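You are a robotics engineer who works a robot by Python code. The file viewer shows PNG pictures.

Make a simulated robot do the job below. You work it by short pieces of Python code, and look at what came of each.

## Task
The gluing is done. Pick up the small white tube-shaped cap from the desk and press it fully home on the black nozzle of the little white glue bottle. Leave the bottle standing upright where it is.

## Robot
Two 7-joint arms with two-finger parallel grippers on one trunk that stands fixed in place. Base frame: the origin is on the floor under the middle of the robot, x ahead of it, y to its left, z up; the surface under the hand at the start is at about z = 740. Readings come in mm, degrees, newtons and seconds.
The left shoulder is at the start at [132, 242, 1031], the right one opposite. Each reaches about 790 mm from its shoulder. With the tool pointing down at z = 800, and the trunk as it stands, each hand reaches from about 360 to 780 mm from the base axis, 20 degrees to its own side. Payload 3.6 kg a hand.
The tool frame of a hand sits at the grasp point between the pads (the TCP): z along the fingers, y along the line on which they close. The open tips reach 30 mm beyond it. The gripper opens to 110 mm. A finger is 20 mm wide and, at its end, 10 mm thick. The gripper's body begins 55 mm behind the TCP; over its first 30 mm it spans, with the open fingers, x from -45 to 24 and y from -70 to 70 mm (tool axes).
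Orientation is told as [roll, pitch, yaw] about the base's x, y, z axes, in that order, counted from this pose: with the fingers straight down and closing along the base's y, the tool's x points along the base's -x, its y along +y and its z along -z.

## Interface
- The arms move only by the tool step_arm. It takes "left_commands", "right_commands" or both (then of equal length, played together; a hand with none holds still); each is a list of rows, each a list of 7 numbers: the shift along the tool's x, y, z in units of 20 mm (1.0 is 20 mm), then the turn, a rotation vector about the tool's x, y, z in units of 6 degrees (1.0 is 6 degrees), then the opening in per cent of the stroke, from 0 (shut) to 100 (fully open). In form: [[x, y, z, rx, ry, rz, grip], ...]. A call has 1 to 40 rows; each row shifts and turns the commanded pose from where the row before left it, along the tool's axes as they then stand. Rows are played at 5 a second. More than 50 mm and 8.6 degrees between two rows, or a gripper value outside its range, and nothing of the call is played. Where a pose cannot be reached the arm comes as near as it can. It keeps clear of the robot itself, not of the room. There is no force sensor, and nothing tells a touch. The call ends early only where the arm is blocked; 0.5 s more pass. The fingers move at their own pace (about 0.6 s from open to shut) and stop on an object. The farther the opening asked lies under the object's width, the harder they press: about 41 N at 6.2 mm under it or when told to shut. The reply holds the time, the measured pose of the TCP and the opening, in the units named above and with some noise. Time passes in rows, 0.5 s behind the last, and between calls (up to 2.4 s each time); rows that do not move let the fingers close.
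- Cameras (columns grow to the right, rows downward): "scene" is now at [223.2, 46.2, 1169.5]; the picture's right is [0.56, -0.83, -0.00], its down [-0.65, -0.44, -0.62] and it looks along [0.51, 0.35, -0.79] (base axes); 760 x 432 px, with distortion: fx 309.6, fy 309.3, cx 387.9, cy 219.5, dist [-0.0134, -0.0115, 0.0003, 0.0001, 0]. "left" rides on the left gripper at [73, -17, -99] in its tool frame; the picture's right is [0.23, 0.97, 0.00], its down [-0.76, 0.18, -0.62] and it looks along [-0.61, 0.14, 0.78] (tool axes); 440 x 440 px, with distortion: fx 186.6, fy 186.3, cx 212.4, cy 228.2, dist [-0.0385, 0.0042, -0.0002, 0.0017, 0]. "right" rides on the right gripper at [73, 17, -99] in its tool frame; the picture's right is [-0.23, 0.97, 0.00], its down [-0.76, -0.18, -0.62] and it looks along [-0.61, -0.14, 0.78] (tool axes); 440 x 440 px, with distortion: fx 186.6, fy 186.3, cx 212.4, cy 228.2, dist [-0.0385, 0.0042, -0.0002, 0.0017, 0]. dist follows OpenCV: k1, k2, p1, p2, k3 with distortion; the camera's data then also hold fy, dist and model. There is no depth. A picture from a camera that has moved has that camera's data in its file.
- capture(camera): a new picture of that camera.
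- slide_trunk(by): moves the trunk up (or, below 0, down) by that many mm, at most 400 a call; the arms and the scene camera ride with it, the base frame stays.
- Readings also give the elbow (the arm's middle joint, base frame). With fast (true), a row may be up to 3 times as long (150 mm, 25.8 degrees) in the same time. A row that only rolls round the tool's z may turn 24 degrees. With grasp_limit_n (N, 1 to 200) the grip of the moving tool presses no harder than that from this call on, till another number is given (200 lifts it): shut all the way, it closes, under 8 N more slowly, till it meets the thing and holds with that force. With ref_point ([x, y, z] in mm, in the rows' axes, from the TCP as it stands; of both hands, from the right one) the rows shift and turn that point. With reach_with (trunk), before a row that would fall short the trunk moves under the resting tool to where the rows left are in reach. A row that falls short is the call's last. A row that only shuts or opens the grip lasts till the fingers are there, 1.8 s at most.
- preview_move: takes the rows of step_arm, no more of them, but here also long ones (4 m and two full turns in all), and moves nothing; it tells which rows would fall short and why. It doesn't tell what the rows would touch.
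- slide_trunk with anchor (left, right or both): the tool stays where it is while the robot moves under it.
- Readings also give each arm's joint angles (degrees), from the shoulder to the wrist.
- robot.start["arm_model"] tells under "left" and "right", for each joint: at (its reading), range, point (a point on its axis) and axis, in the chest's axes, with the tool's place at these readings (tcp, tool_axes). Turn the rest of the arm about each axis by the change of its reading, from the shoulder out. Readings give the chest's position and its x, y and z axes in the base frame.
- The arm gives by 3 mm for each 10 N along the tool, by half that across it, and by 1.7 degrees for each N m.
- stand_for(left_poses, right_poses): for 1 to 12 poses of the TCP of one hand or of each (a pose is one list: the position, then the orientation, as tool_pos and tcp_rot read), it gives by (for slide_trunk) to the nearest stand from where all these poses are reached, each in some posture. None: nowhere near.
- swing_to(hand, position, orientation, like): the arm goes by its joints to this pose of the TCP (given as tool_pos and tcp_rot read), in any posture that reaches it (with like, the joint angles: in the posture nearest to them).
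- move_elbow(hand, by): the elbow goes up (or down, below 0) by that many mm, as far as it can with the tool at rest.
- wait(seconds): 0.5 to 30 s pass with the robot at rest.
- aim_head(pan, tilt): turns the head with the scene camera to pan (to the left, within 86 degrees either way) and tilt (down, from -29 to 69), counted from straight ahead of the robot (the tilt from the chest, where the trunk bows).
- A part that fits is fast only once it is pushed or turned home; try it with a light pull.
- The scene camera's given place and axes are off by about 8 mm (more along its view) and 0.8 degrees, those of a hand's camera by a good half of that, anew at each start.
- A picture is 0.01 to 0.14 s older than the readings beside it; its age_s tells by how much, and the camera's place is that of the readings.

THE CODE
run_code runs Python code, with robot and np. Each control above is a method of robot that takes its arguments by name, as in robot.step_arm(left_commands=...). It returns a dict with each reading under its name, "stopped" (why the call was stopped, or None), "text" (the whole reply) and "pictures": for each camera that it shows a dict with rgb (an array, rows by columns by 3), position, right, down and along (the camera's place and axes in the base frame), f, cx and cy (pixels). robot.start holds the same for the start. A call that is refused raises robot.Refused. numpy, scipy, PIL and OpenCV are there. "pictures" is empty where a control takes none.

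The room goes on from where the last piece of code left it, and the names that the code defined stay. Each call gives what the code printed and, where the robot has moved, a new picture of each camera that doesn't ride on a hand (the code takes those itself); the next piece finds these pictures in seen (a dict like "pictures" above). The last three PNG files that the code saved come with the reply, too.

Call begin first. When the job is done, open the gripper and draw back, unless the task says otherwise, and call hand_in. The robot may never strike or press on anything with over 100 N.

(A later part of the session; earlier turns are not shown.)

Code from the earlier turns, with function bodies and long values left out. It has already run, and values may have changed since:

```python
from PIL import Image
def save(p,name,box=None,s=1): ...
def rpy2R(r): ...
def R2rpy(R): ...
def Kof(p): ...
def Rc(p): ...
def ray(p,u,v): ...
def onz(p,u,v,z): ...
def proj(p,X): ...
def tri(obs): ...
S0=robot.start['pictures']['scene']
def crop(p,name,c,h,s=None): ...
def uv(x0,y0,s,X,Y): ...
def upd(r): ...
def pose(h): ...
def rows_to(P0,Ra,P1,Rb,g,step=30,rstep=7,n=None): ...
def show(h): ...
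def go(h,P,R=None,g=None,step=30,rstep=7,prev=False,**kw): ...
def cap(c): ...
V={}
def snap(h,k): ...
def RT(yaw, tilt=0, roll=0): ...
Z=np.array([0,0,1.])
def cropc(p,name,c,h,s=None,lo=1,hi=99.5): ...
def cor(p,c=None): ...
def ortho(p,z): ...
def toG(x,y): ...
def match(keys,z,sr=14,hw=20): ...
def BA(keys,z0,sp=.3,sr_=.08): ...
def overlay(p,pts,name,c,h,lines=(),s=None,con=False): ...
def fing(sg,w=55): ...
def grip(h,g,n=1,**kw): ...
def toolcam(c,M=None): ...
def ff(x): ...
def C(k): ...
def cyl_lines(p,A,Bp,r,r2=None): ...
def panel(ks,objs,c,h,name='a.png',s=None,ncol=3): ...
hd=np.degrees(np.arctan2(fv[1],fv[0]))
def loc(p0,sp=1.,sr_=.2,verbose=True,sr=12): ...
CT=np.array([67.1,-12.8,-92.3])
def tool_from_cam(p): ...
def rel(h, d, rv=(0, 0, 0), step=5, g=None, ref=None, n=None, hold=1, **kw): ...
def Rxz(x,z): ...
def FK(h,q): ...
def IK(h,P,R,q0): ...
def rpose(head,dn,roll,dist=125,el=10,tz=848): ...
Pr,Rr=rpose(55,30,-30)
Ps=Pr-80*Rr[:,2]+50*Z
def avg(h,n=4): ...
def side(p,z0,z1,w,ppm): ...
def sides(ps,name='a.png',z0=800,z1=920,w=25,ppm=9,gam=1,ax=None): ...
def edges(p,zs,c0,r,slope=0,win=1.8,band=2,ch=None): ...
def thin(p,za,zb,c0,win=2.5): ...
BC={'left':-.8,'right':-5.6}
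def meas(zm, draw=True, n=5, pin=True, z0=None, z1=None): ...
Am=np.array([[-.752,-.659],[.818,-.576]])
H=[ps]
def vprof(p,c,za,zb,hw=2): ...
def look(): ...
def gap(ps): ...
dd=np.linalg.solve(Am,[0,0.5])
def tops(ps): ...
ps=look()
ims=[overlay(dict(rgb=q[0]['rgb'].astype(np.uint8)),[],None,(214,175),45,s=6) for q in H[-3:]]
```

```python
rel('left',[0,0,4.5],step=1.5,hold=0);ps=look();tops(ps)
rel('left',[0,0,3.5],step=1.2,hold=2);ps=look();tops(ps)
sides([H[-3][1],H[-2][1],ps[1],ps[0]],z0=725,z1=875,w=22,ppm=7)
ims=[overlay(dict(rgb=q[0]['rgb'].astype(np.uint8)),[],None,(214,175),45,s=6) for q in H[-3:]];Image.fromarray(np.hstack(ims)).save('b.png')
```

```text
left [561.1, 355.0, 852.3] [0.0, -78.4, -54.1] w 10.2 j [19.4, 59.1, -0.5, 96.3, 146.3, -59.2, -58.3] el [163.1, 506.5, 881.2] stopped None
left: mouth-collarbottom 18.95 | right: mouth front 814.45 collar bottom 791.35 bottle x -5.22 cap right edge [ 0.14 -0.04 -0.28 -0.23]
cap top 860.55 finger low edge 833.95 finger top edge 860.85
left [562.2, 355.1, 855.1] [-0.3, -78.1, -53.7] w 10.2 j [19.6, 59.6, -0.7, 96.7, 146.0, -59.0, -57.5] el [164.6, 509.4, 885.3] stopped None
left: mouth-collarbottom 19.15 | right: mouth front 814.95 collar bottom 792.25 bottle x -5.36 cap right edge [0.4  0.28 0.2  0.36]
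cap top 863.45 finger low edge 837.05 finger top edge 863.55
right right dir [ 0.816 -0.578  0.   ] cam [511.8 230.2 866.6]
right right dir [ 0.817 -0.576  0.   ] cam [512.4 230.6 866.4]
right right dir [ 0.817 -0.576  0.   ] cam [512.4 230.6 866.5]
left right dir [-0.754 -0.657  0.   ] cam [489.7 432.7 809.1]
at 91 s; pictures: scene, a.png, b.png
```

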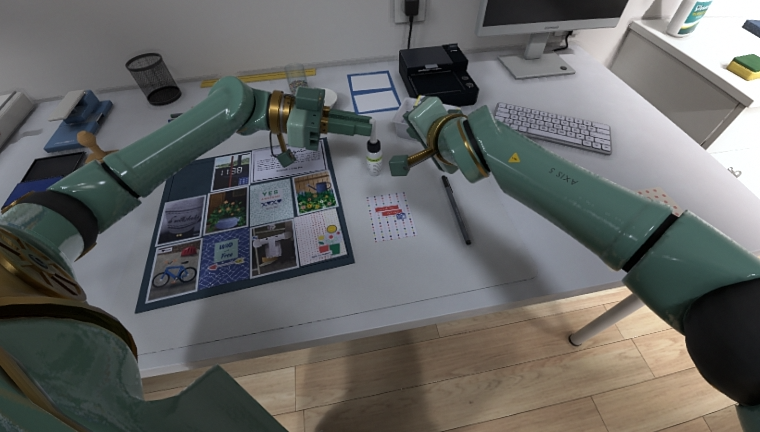

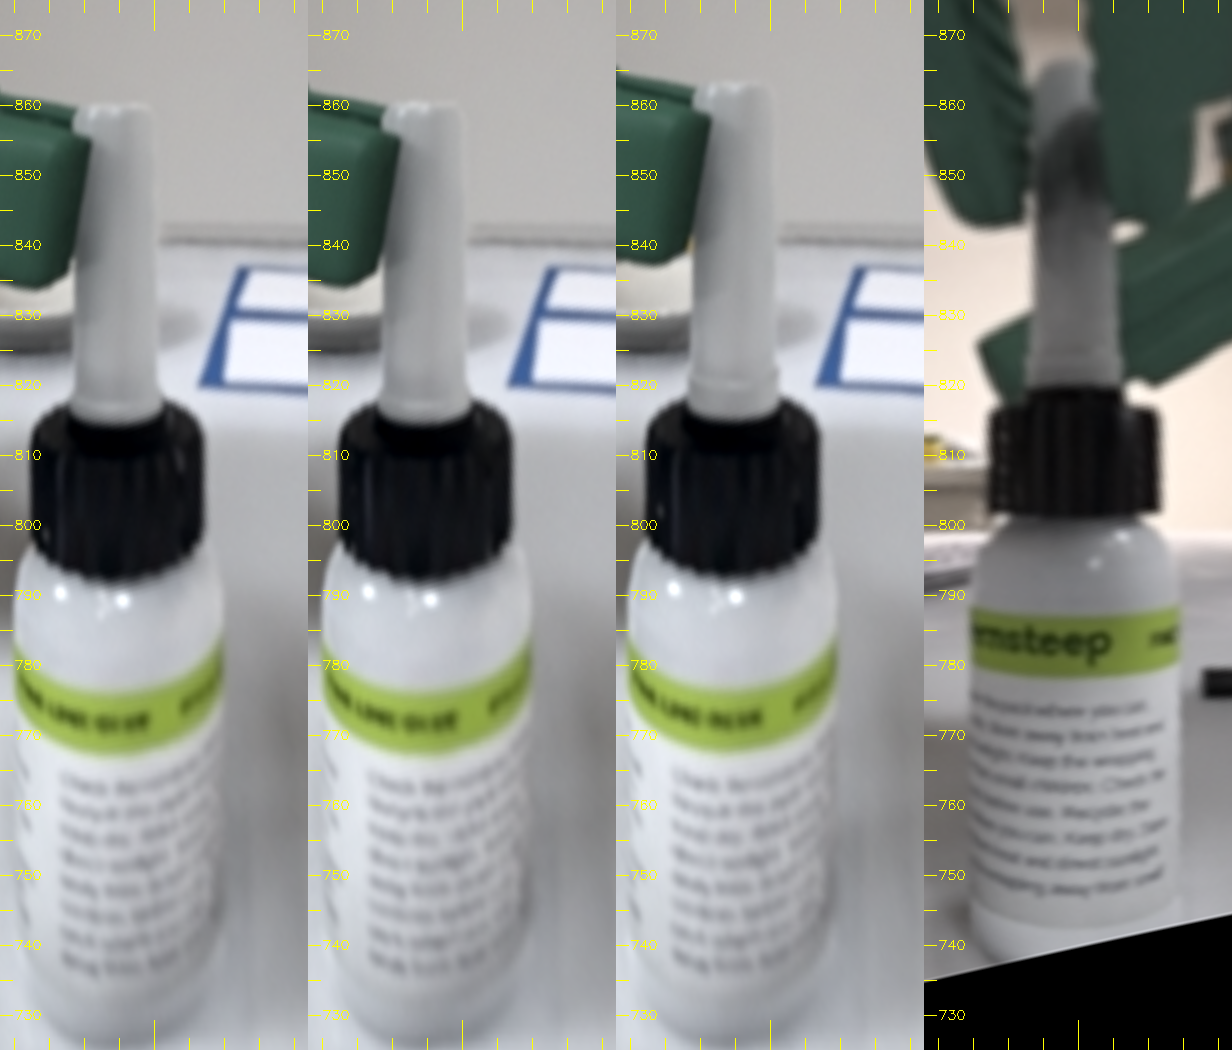

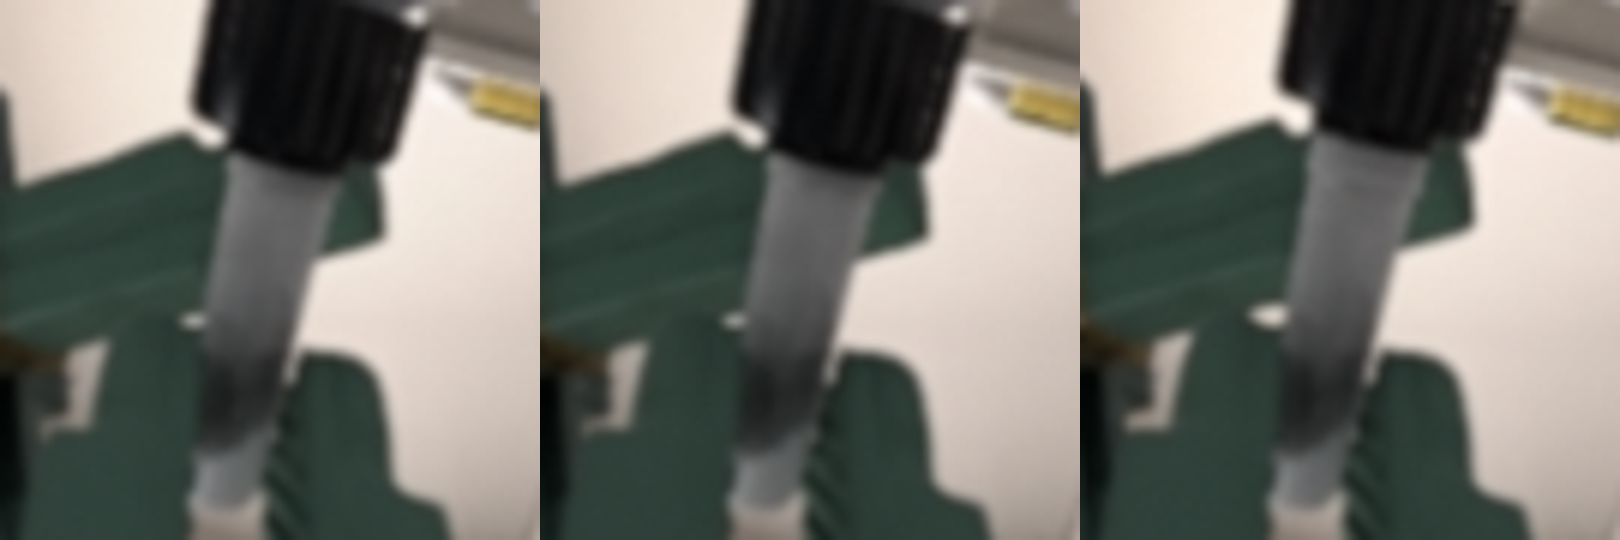

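```python
for q in ([19.7, 59.3, -0.8, 96.2, 146.4, -59.4, -58.3],[19.5, 59.2, -0.7, 96.2, 146.3, -59.3, -58.5],[19.6, 59.0, -0.7, 96.0, 146.4, -59.5, -58.6],[19.7, 58.8, -0.7, 95.9, 146.6, -59.5, -58.5],[19.4, 59.1, -0.5, 96.3, 146.3, -59.2, -58.3],[19.6, 59.6, -0.7, 96.7, 146.0, -59.0, -57.5]):print(FK('left',q)[0].round(1))
rel('left',[0,0,-3],step=1.1,hold=0);ps=look();tops(ps)
grip('left',20,2);ps=look();tops(ps)
sides([H[-2][1],ps[1],ps[0]],z0=780,z1=875,w=20,ppm=10)
```

```text
[561.2 354.6 852.4]
[561.  354.8 851.3]
[561.3 354.9 850.9]
[561.8 354.7 851.4]
[561.  354.7 852.1]
[561.  353.8 854.3]
left [562.2, 355.5, 854.6] [0.5, -78.6, -54.4] w 10.2 j [19.6, 59.3, -0.5, 96.5, 146.1, -59.2, -57.9] el [163.2, 509.7, 883.8] stopped None
left: mouth-collarbottom 18.95 | right: mouth front 814.75 collar bottom 791.65 bottle x -5.21 cap right edge [0.22 0.17 0.13 0.27]
cap top 863.15 finger low edge 836.75 finger top edge 863.15
left [561.5, 355.4, 852.3] [0.4, -78.1, -54.3] w 21.9 j [19.4, 59.4, -0.7, 96.6, 145.7, -59.0, -57.8] el [163.2, 509.7, 883.8] stopped None
left: mouth-collarbottom 19.05 | right: mouth front 814.75 collar bottom 791.75 bottle x -5.75 cap right edge [-0.71 -0.64 -1.03  0.54]
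cap top 863.05 finger low edge 831.95 finger top edge 861.25
right right dir [ 0.817 -0.577  0.   ] cam [512.2 230.5 866.6]
right right dir [ 0.818 -0.575  0.   ] cam [512.5 230.5 866.4]
left right dir [-0.754 -0.657  0.   ] cam [489.7 432.7 805.1]
at 92 s; pictures: scene, a.png
```

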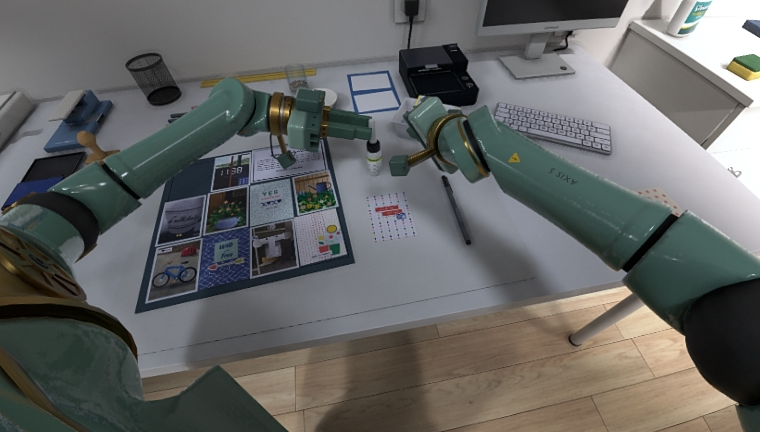

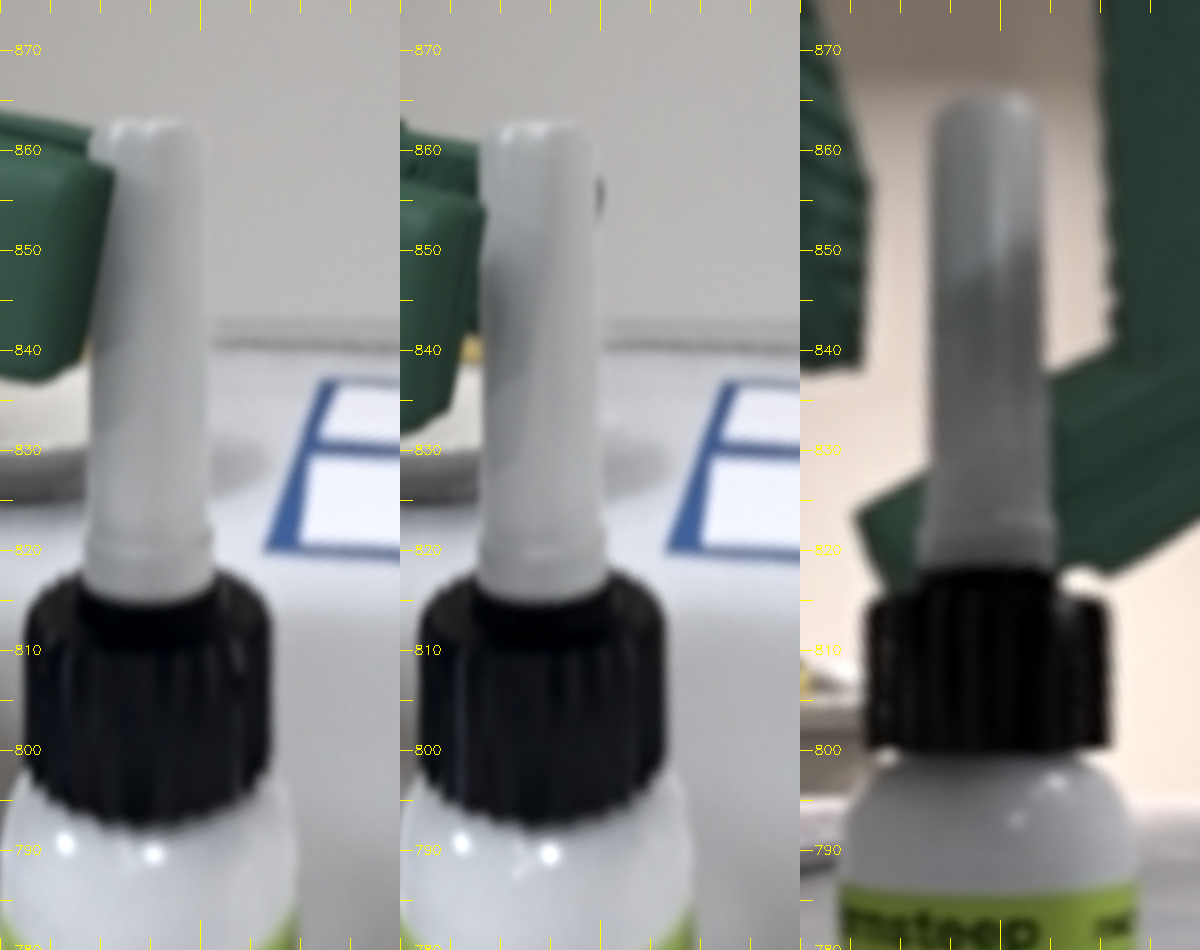

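```python
e=edges(ps[0],[842,846,850],BC['left'],5.6);print(e.round(2))
P,Rt=pose('left')
rel('left',10*Rt[:,2]+2.5*Z,step=3.5,hold=0)
snap('left','g1');ps=look()
sides(ps,z0=780,z1=875,w=22,ppm=10)
q=toolcam(CT);overlay(V['g1'],[(proj(q,[[10,0,30],[0,0,20],[-10,0,20]]),(255,0,0))],'b.png',(214,175),55);
```

```text
[[842.    -1.28  11.57]
 [846.    -1.32  11.53]
 [850.    -1.33  11.48]]
left [567.5, 346.2, 852.4] [0.4, -78.0, -54.4] w 21.9 j [21.6, 58.8, -2.7, 96.8, 144.1, -58.0, -56.9] el [167.1, 507.0, 880.9] stopped None
left: mouth-collarbottom 19.35 | right: mouth front 814.85 collar bottom 791.95 bottle x -5.84 cap right edge [ 0.08  0.02 -0.05 -0.16]
left right dir [-0.748 -0.663  0.   ] cam [495.3 424.7 805.4]
right right dir [ 0.817 -0.576  0.   ] cam [512.4 230.6 866.4]
b.png origin 159 120 scale 8
at 93 s; pictures: scene, a.png, b.png
```

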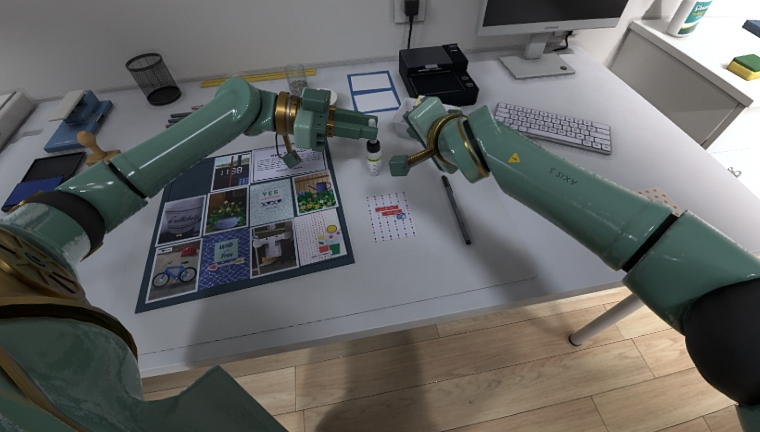

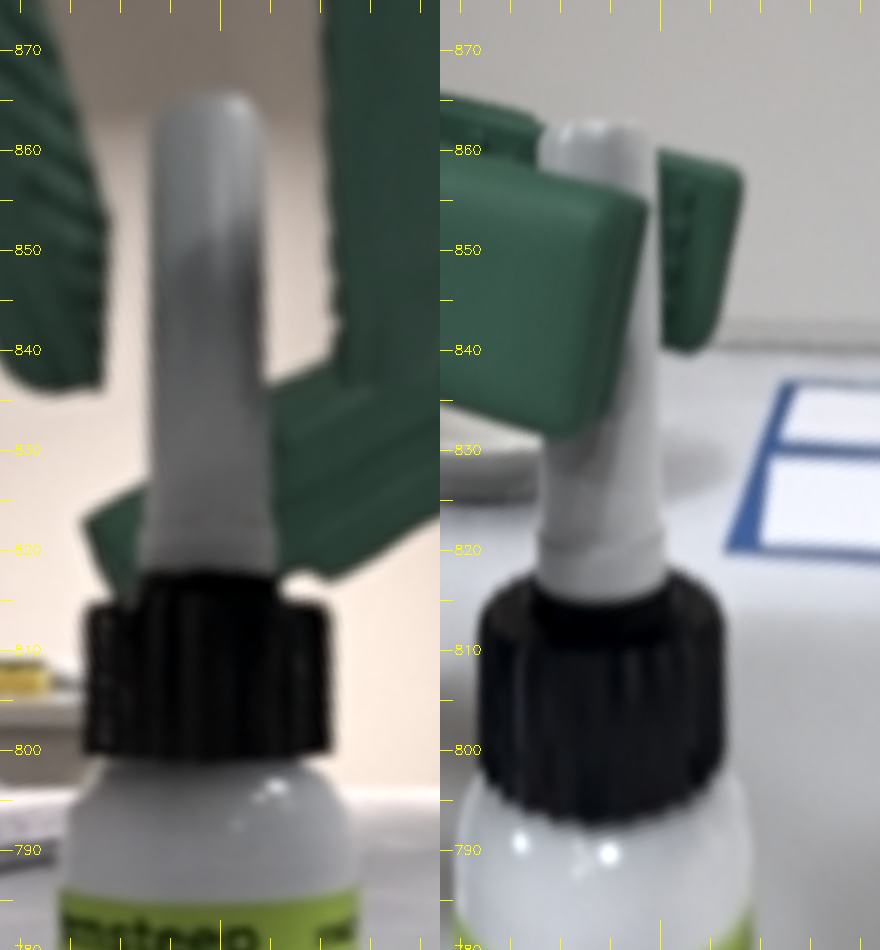

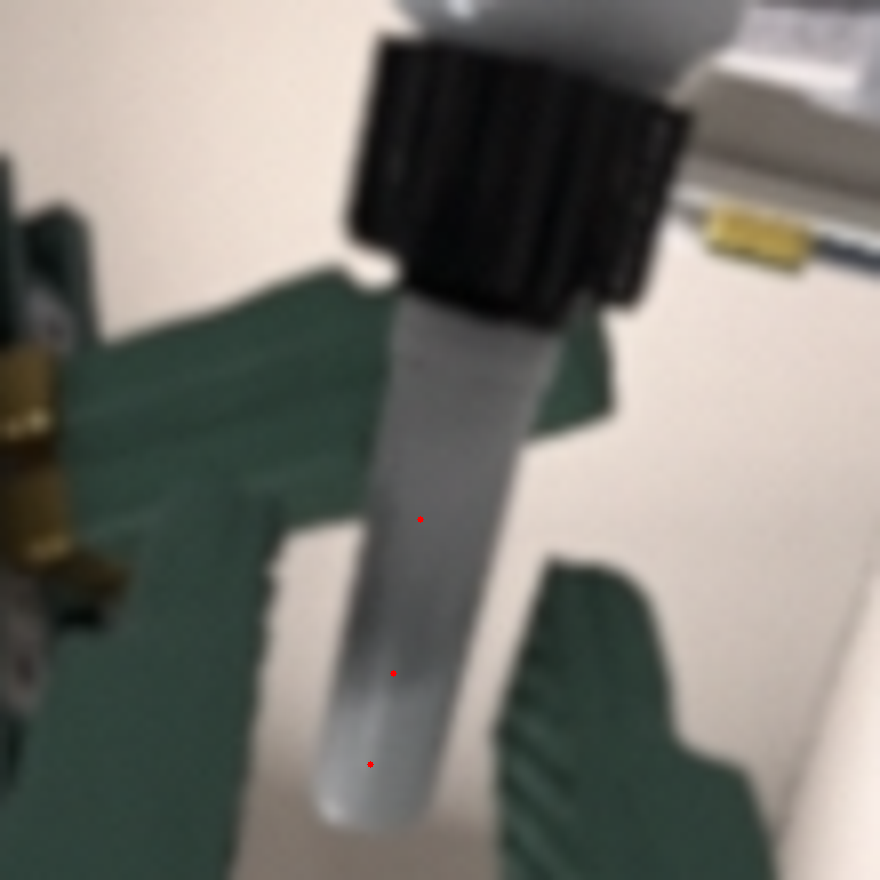

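```python
P,Rt=pose('left')
rel('left',.7*Rt[:,1],hold=0,g=20)
grip('left',0,7,grasp_limit_n=25);ps=look();tops(ps)
rel('left',[0,0,4],step=1.1,hold=3);ps=look();tops(ps)
sides([H[-2][1],ps[1],H[-2][0],ps[0]],z0=720,z1=875,w=22,ppm=7)
```

```text
left [567.6, 346.9, 852.5] [0.2, -78.0, -54.3] w 21.9 j [21.8, 58.7, -2.8, 96.5, 144.1, -58.1, -56.9] el [167.8, 507.1, 880.4] stopped None
left [567.1, 347.1, 852.1] [-0.6, -78.1, -53.4] w 10.4 j [21.8, 58.7, -2.6, 96.5, 144.2, -58.2, -56.7] el [168.9, 507.2, 879.7] stopped None
left: mouth-collarbottom 19.15 | right: mouth front 815.05 collar bottom 792.25 bottle x -6.46 cap right edge [-0.4   0.13  0.65 -0.77]
cap top 863.35 finger low edge 836.05 finger top edge 863.55
left [567.8, 347.3, 855.6] [0.2, -78.3, -54.2] w 10.4 j [21.8, 58.8, -2.3, 96.9, 144.1, -58.2, -56.4] el [168.8, 509.6, 879.4] stopped None
left: mouth-collarbottom 18.95 | right: mouth front 817.45 collar bottom 797.35 bottle x -5.58 cap right edge [0.45 0.54 0.72 1.53]
cap top 860.85 finger low edge 837.55 finger top edge 867.55
right right dir [ 0.818 -0.576  0.   ] cam [512.5 230.6 866.2]
right right dir [ 0.818 -0.576  0.   ] cam [512.5 230.6 866.3]
left right dir [-0.745 -0.668  0.   ] cam [495.  423.9 805. ]
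left right dir [-0.75  -0.661  0.   ] cam [496.7 423.6 809.8]
at 98 s; pictures: scene, a.png
```

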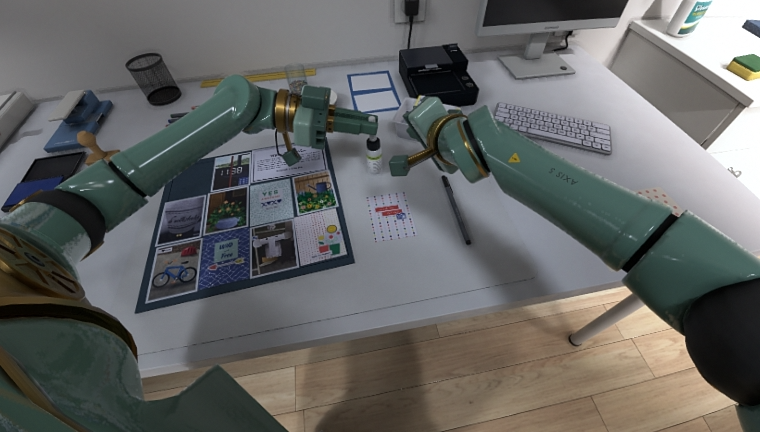

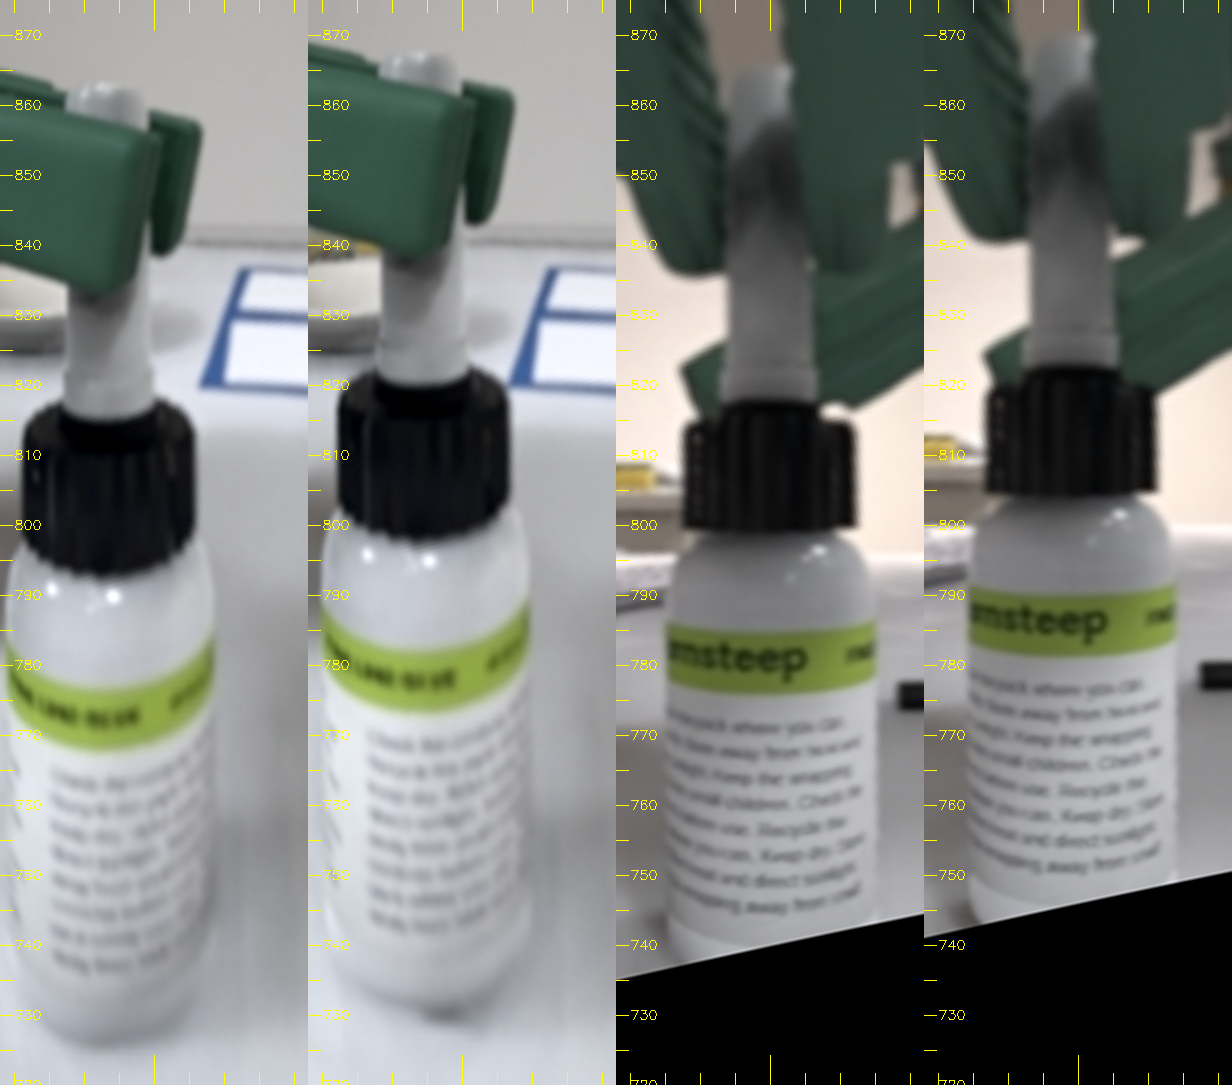

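```python
rel('left',[0,0,-4],step=1.1,hold=0);ps=look();tops(ps)
rel('left',[0,0,-4],step=1.1,hold=2);ps=look();tops(ps)
rel('left',[0,0,3.6],step=1.3,hold=0);ps=look();tops(ps)
sides([H[-3][1],H[-2][1],H[-2][0],ps[1]],z0=780,z1=875,w=18,ppm=10)
```

```text
left [566.4, 346.9, 851.0] [-0.9, -78.2, -53.2] w 10.4 j [21.8, 58.4, -2.5, 96.5, 144.0, -58.4, -56.6] el [169.7, 507.5, 877.7] stopped None
left: mouth-collarbottom 19.25 | right: mouth front 815.05 collar bottom 792.35 bottle x -6.03 cap right edge [-0.06  0.51  1.15 -0.46]
cap top 863.25 finger low edge 836.15 finger top edge 863.55
left [566.5, 347.1, 850.7] [-0.1, -78.6, -53.8] w 10.4 j [21.8, 58.0, -2.4, 96.1, 144.1, -58.6, -56.9] el [165.7, 507.3, 878.5] stopped None
left: mouth-collarbottom 19.15 | right: mouth front 814.85 collar bottom 792.15 bottle x -5.74 cap right edge [ 0.16  0.71  1.39 -0.41]
cap top 863.15 finger low edge 836.05 finger top edge 863.45
left [566.3, 346.8, 850.9] [0.2, -78.4, -54.0] w 10.4 j [21.6, 58.2, -2.2, 96.5, 143.9, -58.4, -56.8] el [166.5, 502.8, 877.6] stopped None
left: mouth-collarbottom 19.15 | right: mouth front 814.85 collar bottom 792.35 bottle x -5.74 cap right edge [ 0.11  0.67  1.36 -0.31]
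cap top 863.25 finger low edge 836.05 finger top edge 863.55
right right dir [ 0.817 -0.576  0.   ] cam [512.4 230.6 866.4]
right right dir [ 0.816 -0.578  0.   ] cam [511.8 230.2 866.6]
left right dir [-0.748 -0.664  0.   ] cam [495.7 424.2 803.7]
right right dir [ 0.817 -0.576  0.   ] cam [512.3 230.5 866.6]
at 102 s; pictures: scene, a.png
```

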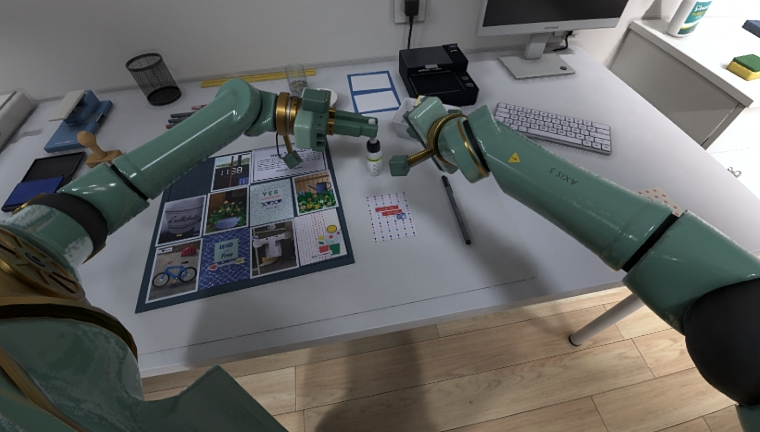

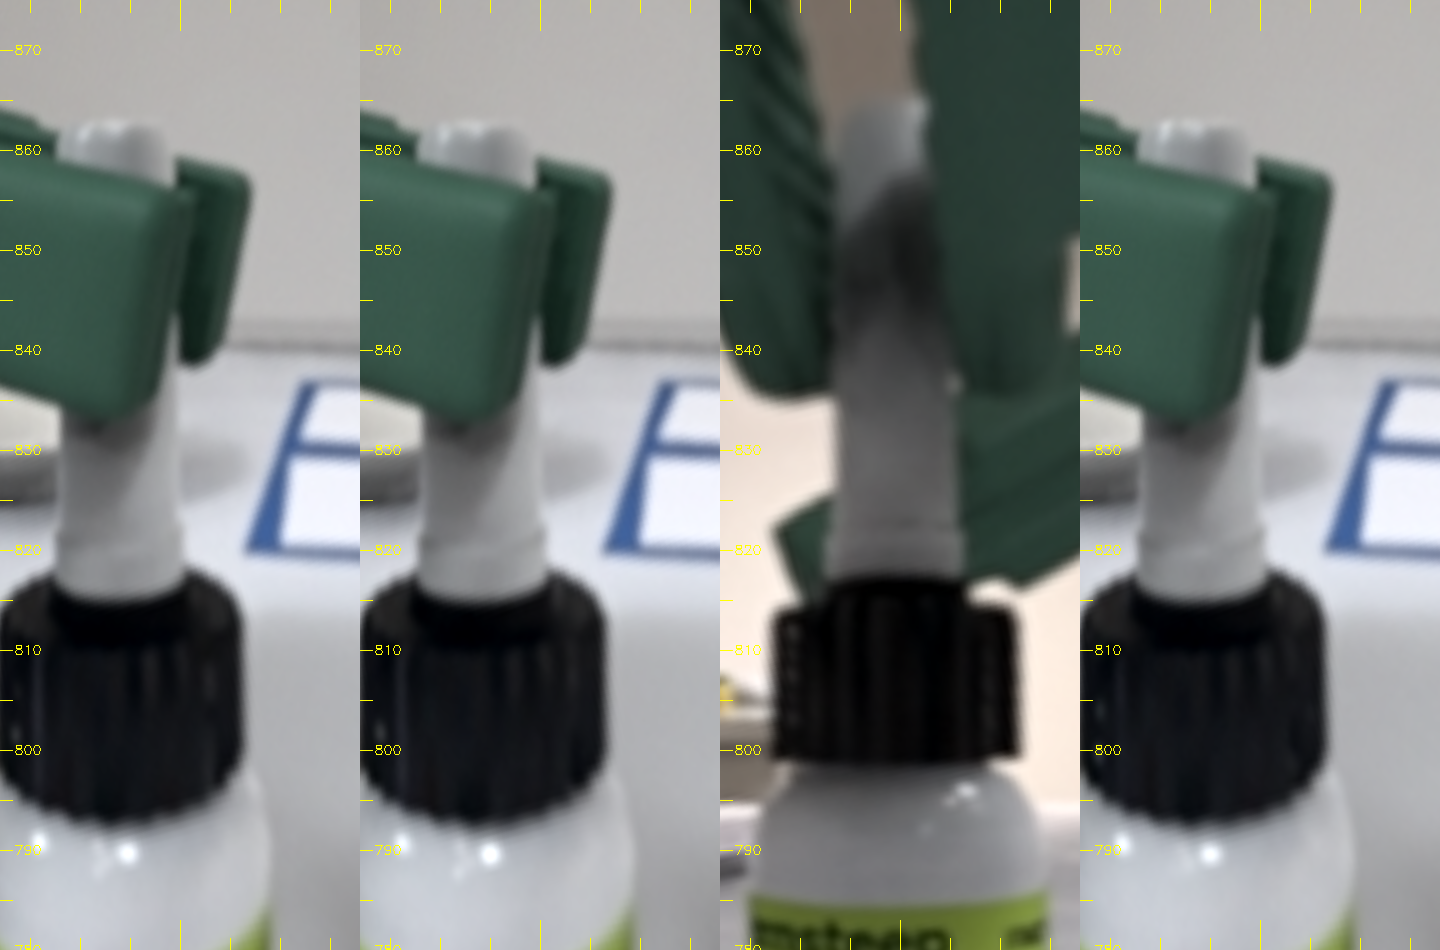

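```python
rel('left',[0,0,2.9],step=1,hold=1);ps=look();pa=ps
rel('left',[0,0,-2.6],step=.9,hold=1);ps=look()
grip('left',16,3);grip('left',45,3);ps=look()
P,Rt=pose('left')
rel('left',-50*Rt[:,2]+5*Z,step=10,hold=0);ps=look()
sides([pa[1],ps[1],ps[0]],z0=720,z1=875,w=25,ppm=7)
```

```text
left [567.9, 347.1, 854.5] [-0.1, -78.3, -53.9] w 10.4 j [21.8, 58.4, -2.3, 96.7, 143.8, -58.3, -56.4] el [171.8, 506.1, 877.9] stopped None
left: mouth-collarbottom 19.15 | right: mouth front 817.35 collar bottom 794.45 bottle x -5.32 cap right edge [0.65 0.65 1.39 1.85]
left [567.4, 347.6, 852.4] [-0.1, -78.3, -53.7] w 10.4 j [21.7, 58.1, -2.3, 96.6, 143.7, -58.3, -56.6] el [167.2, 505.7, 876.7] stopped None
left: mouth-collarbottom 18.95 | right: mouth front 814.65 collar bottom 791.95 bottle x -5.30 cap right edge [0.63 1.27 1.85 0.15]
left [567.9, 347.0, 851.1] [-0.4, -78.4, -53.6] w 17.5 j [21.8, 58.0, -2.4, 96.4, 143.7, -58.4, -56.6] el [167.3, 505.8, 877.4] stopped None
left [567.7, 346.7, 851.3] [-0.4, -78.2, -53.4] w 49.6 j [21.8, 58.1, -2.4, 96.5, 143.7, -58.3, -56.6] el [167.3, 505.8, 877.4] stopped None
left: mouth-collarbottom 19.05 | right: mouth front 814.65 collar bottom 791.95 bottle x -5.17 cap right edge [0.76 0.66 0.61 0.56]
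left [539.5, 386.0, 866.4] [-0.4, -78.2, -53.4] w 49.6 j [11.7, 59.1, 12.9, 98.1, 148.1, -66.8, -53.0] el [140.7, 515.2, 877.3] stopped None
left: mouth-collarbottom 19.55 | right: mouth front 814.45 collar bottom 791.25 bottle x -5.06 cap right edge [ 0.11  0.   -0.22 -0.29]
right right dir [ 0.818 -0.576  0.   ] cam [512.5 230.6 866.4]
right right dir [ 0.818 -0.575  0.   ] cam [512.5 230.5 866.3]
left right dir [-0.764 -0.645  0.   ] cam [467.  463.  820.3]
at 108 s; pictures: scene, a.png
```

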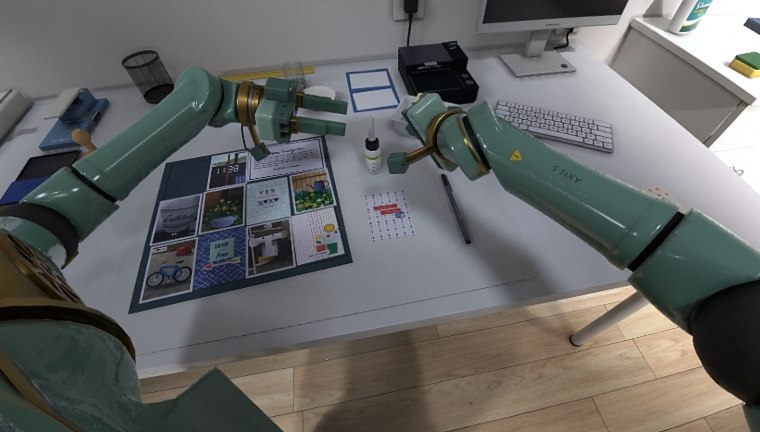

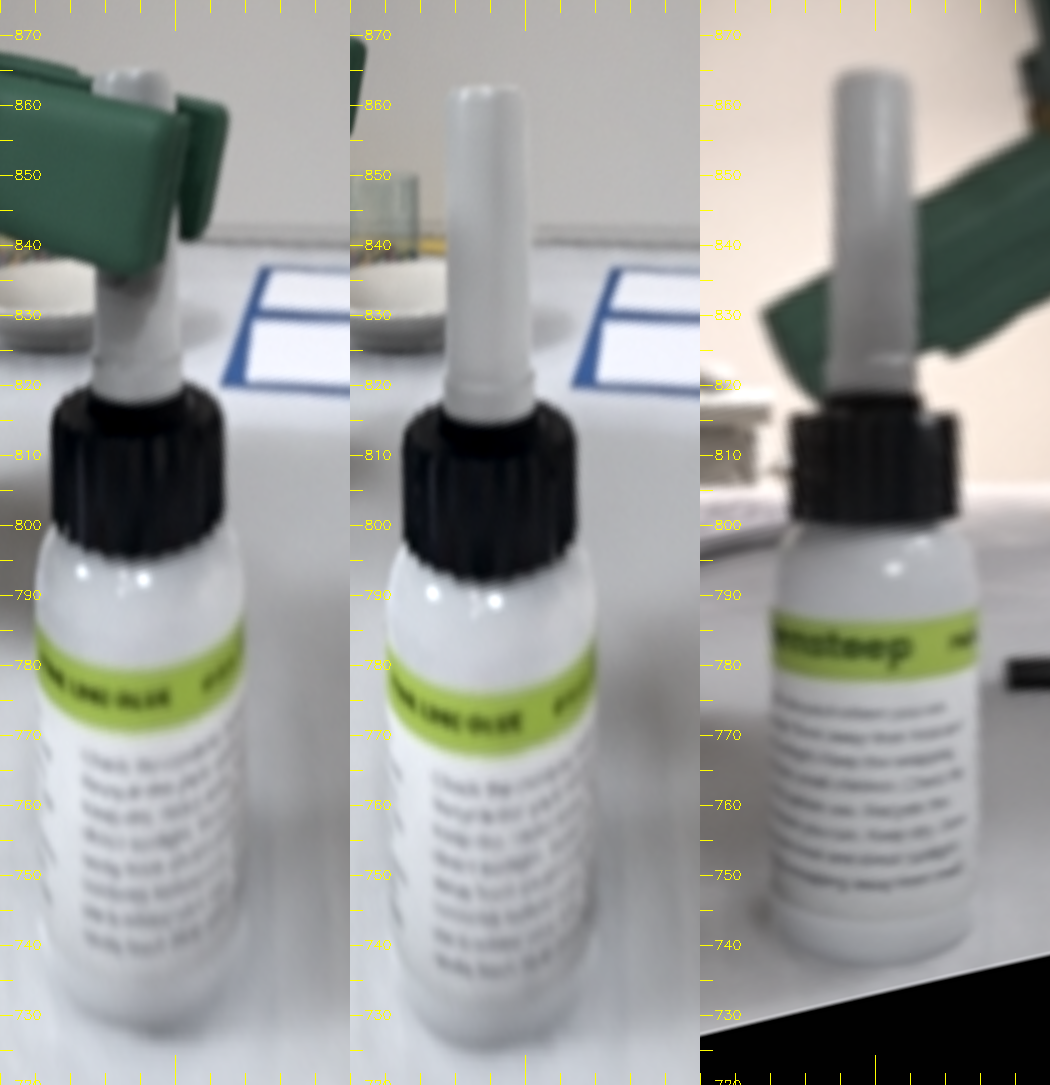

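```python
sides([H[0][1],ps[1]],name='b.png',z0=720,z1=875,w=25,ppm=6)
go('right',Ps,Rr,step=20)
go('left',pose('left')[0]+130*Z,RT(hd,45),g=100,step=20,rstep=5)
go('right',[520,40,1040],RT(0,0),g=100,prev=True)
go('right',[540,100,1000],Rr,g=100,step=25)
upd(robot.wait(seconds=2))
s=cap('scene')
Image.fromarray(np.vstack([S0['rgb'],s['rgb']])).resize((1140,1296),Image.BICUBIC).save('a.png')
```

```text
right right dir [ 0.817 -0.576  0.   ] cam [512.4 230.6 866.3]
right right dir [ 0.818 -0.575  0.   ] cam [512.5 230.5 866.3]
right [584.6, 206.5, 925.9] [57.2, -23.0, -21.0] w 0.0 j [104.2, 0.3, -87.5, 86.7, -148.2, 51.2, -81.6] el [442.2, -213.0, 1015.1] stopped None
left [539.7, 387.1, 995.2] [-0.1, -45.1, -54.2] w 109.8 j [7.8, 105.5, 15.1, 101.0, 156.5, -68.1, -29.9] el [174.9, 541.0, 1115.9] stopped None
every row is in reach
right [540.1, 99.1, 999.9] [57.5, -22.8, -21.2] w 110.0 j [112.4, 20.5, -83.0, 113.3, -142.8, 60.2, -80.4] el [434.1, -325.7, 1059.4] stopped None
at 115 s; pictures: scene, b.png, a.png
```

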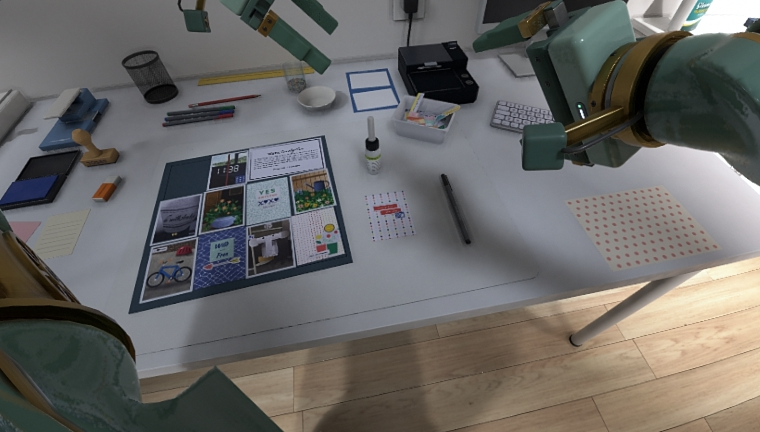

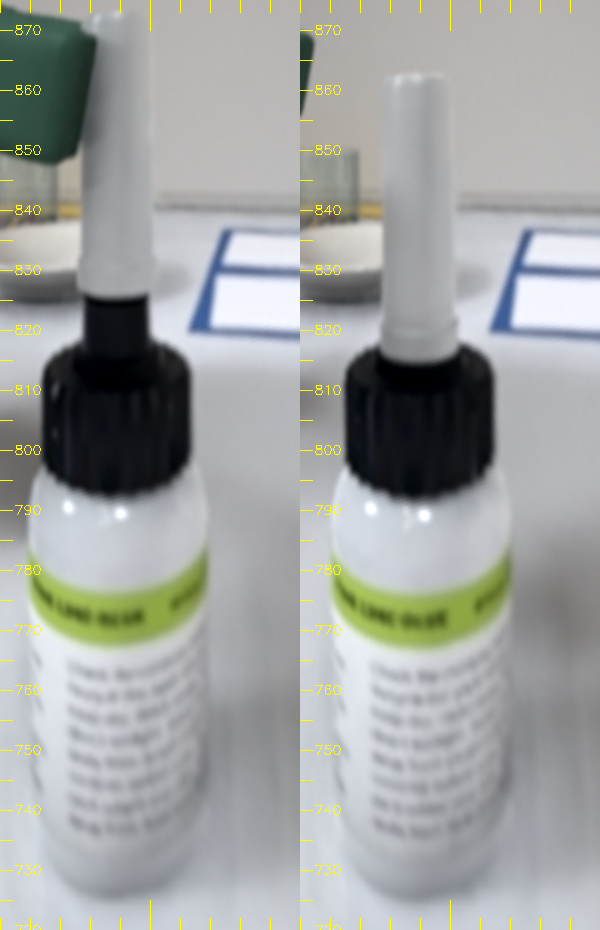

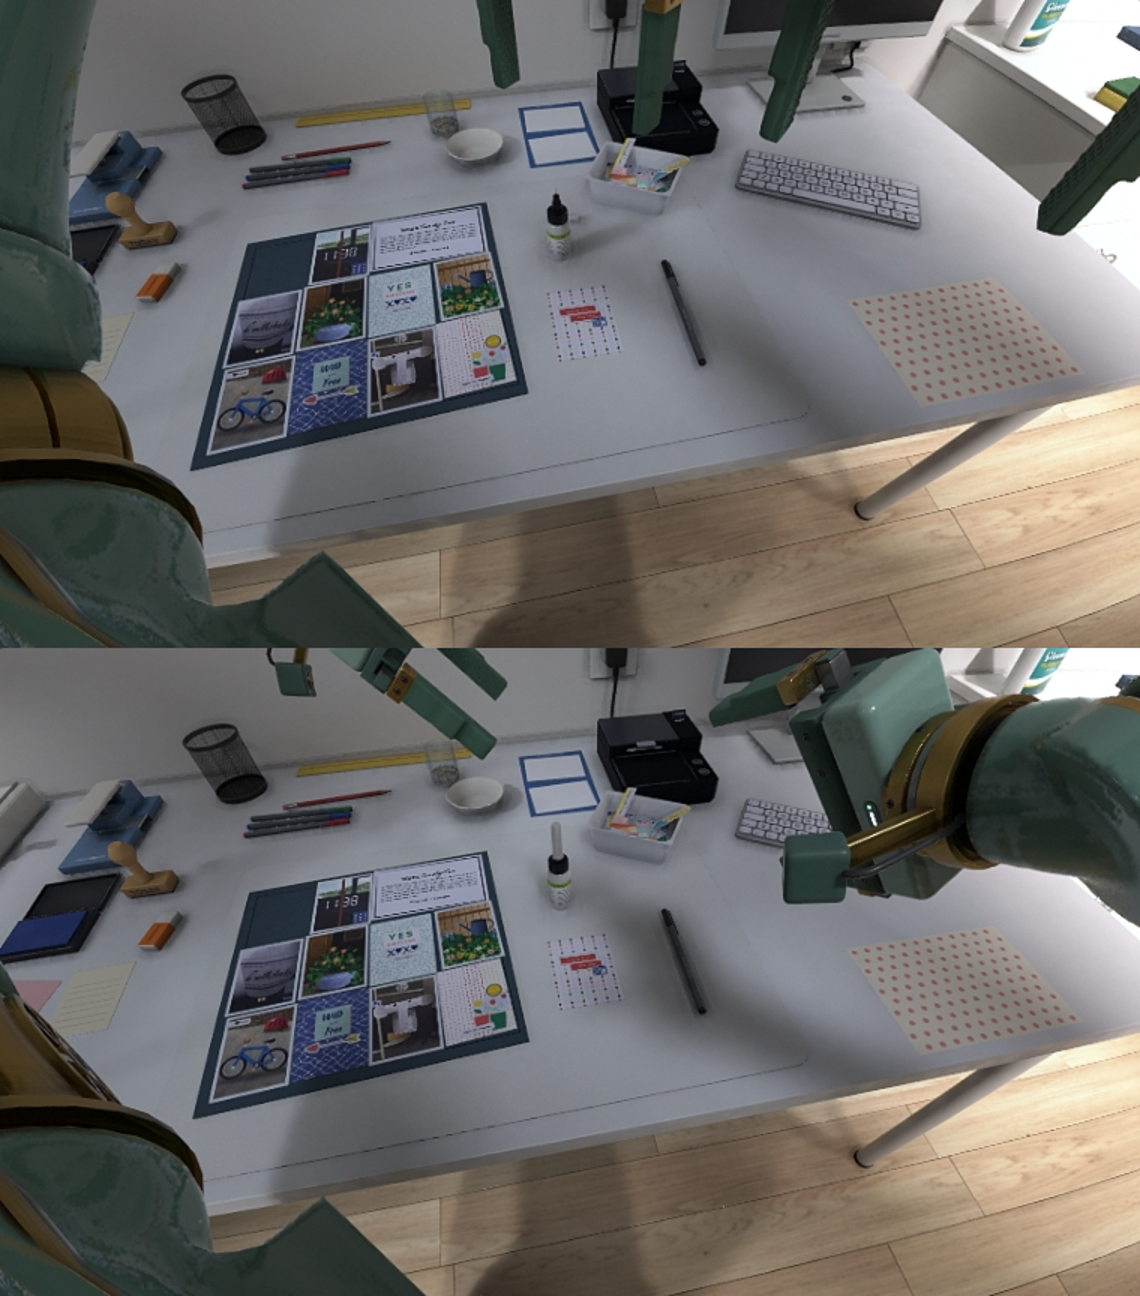

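Request:
hand_in()

```text
Handed in.
```

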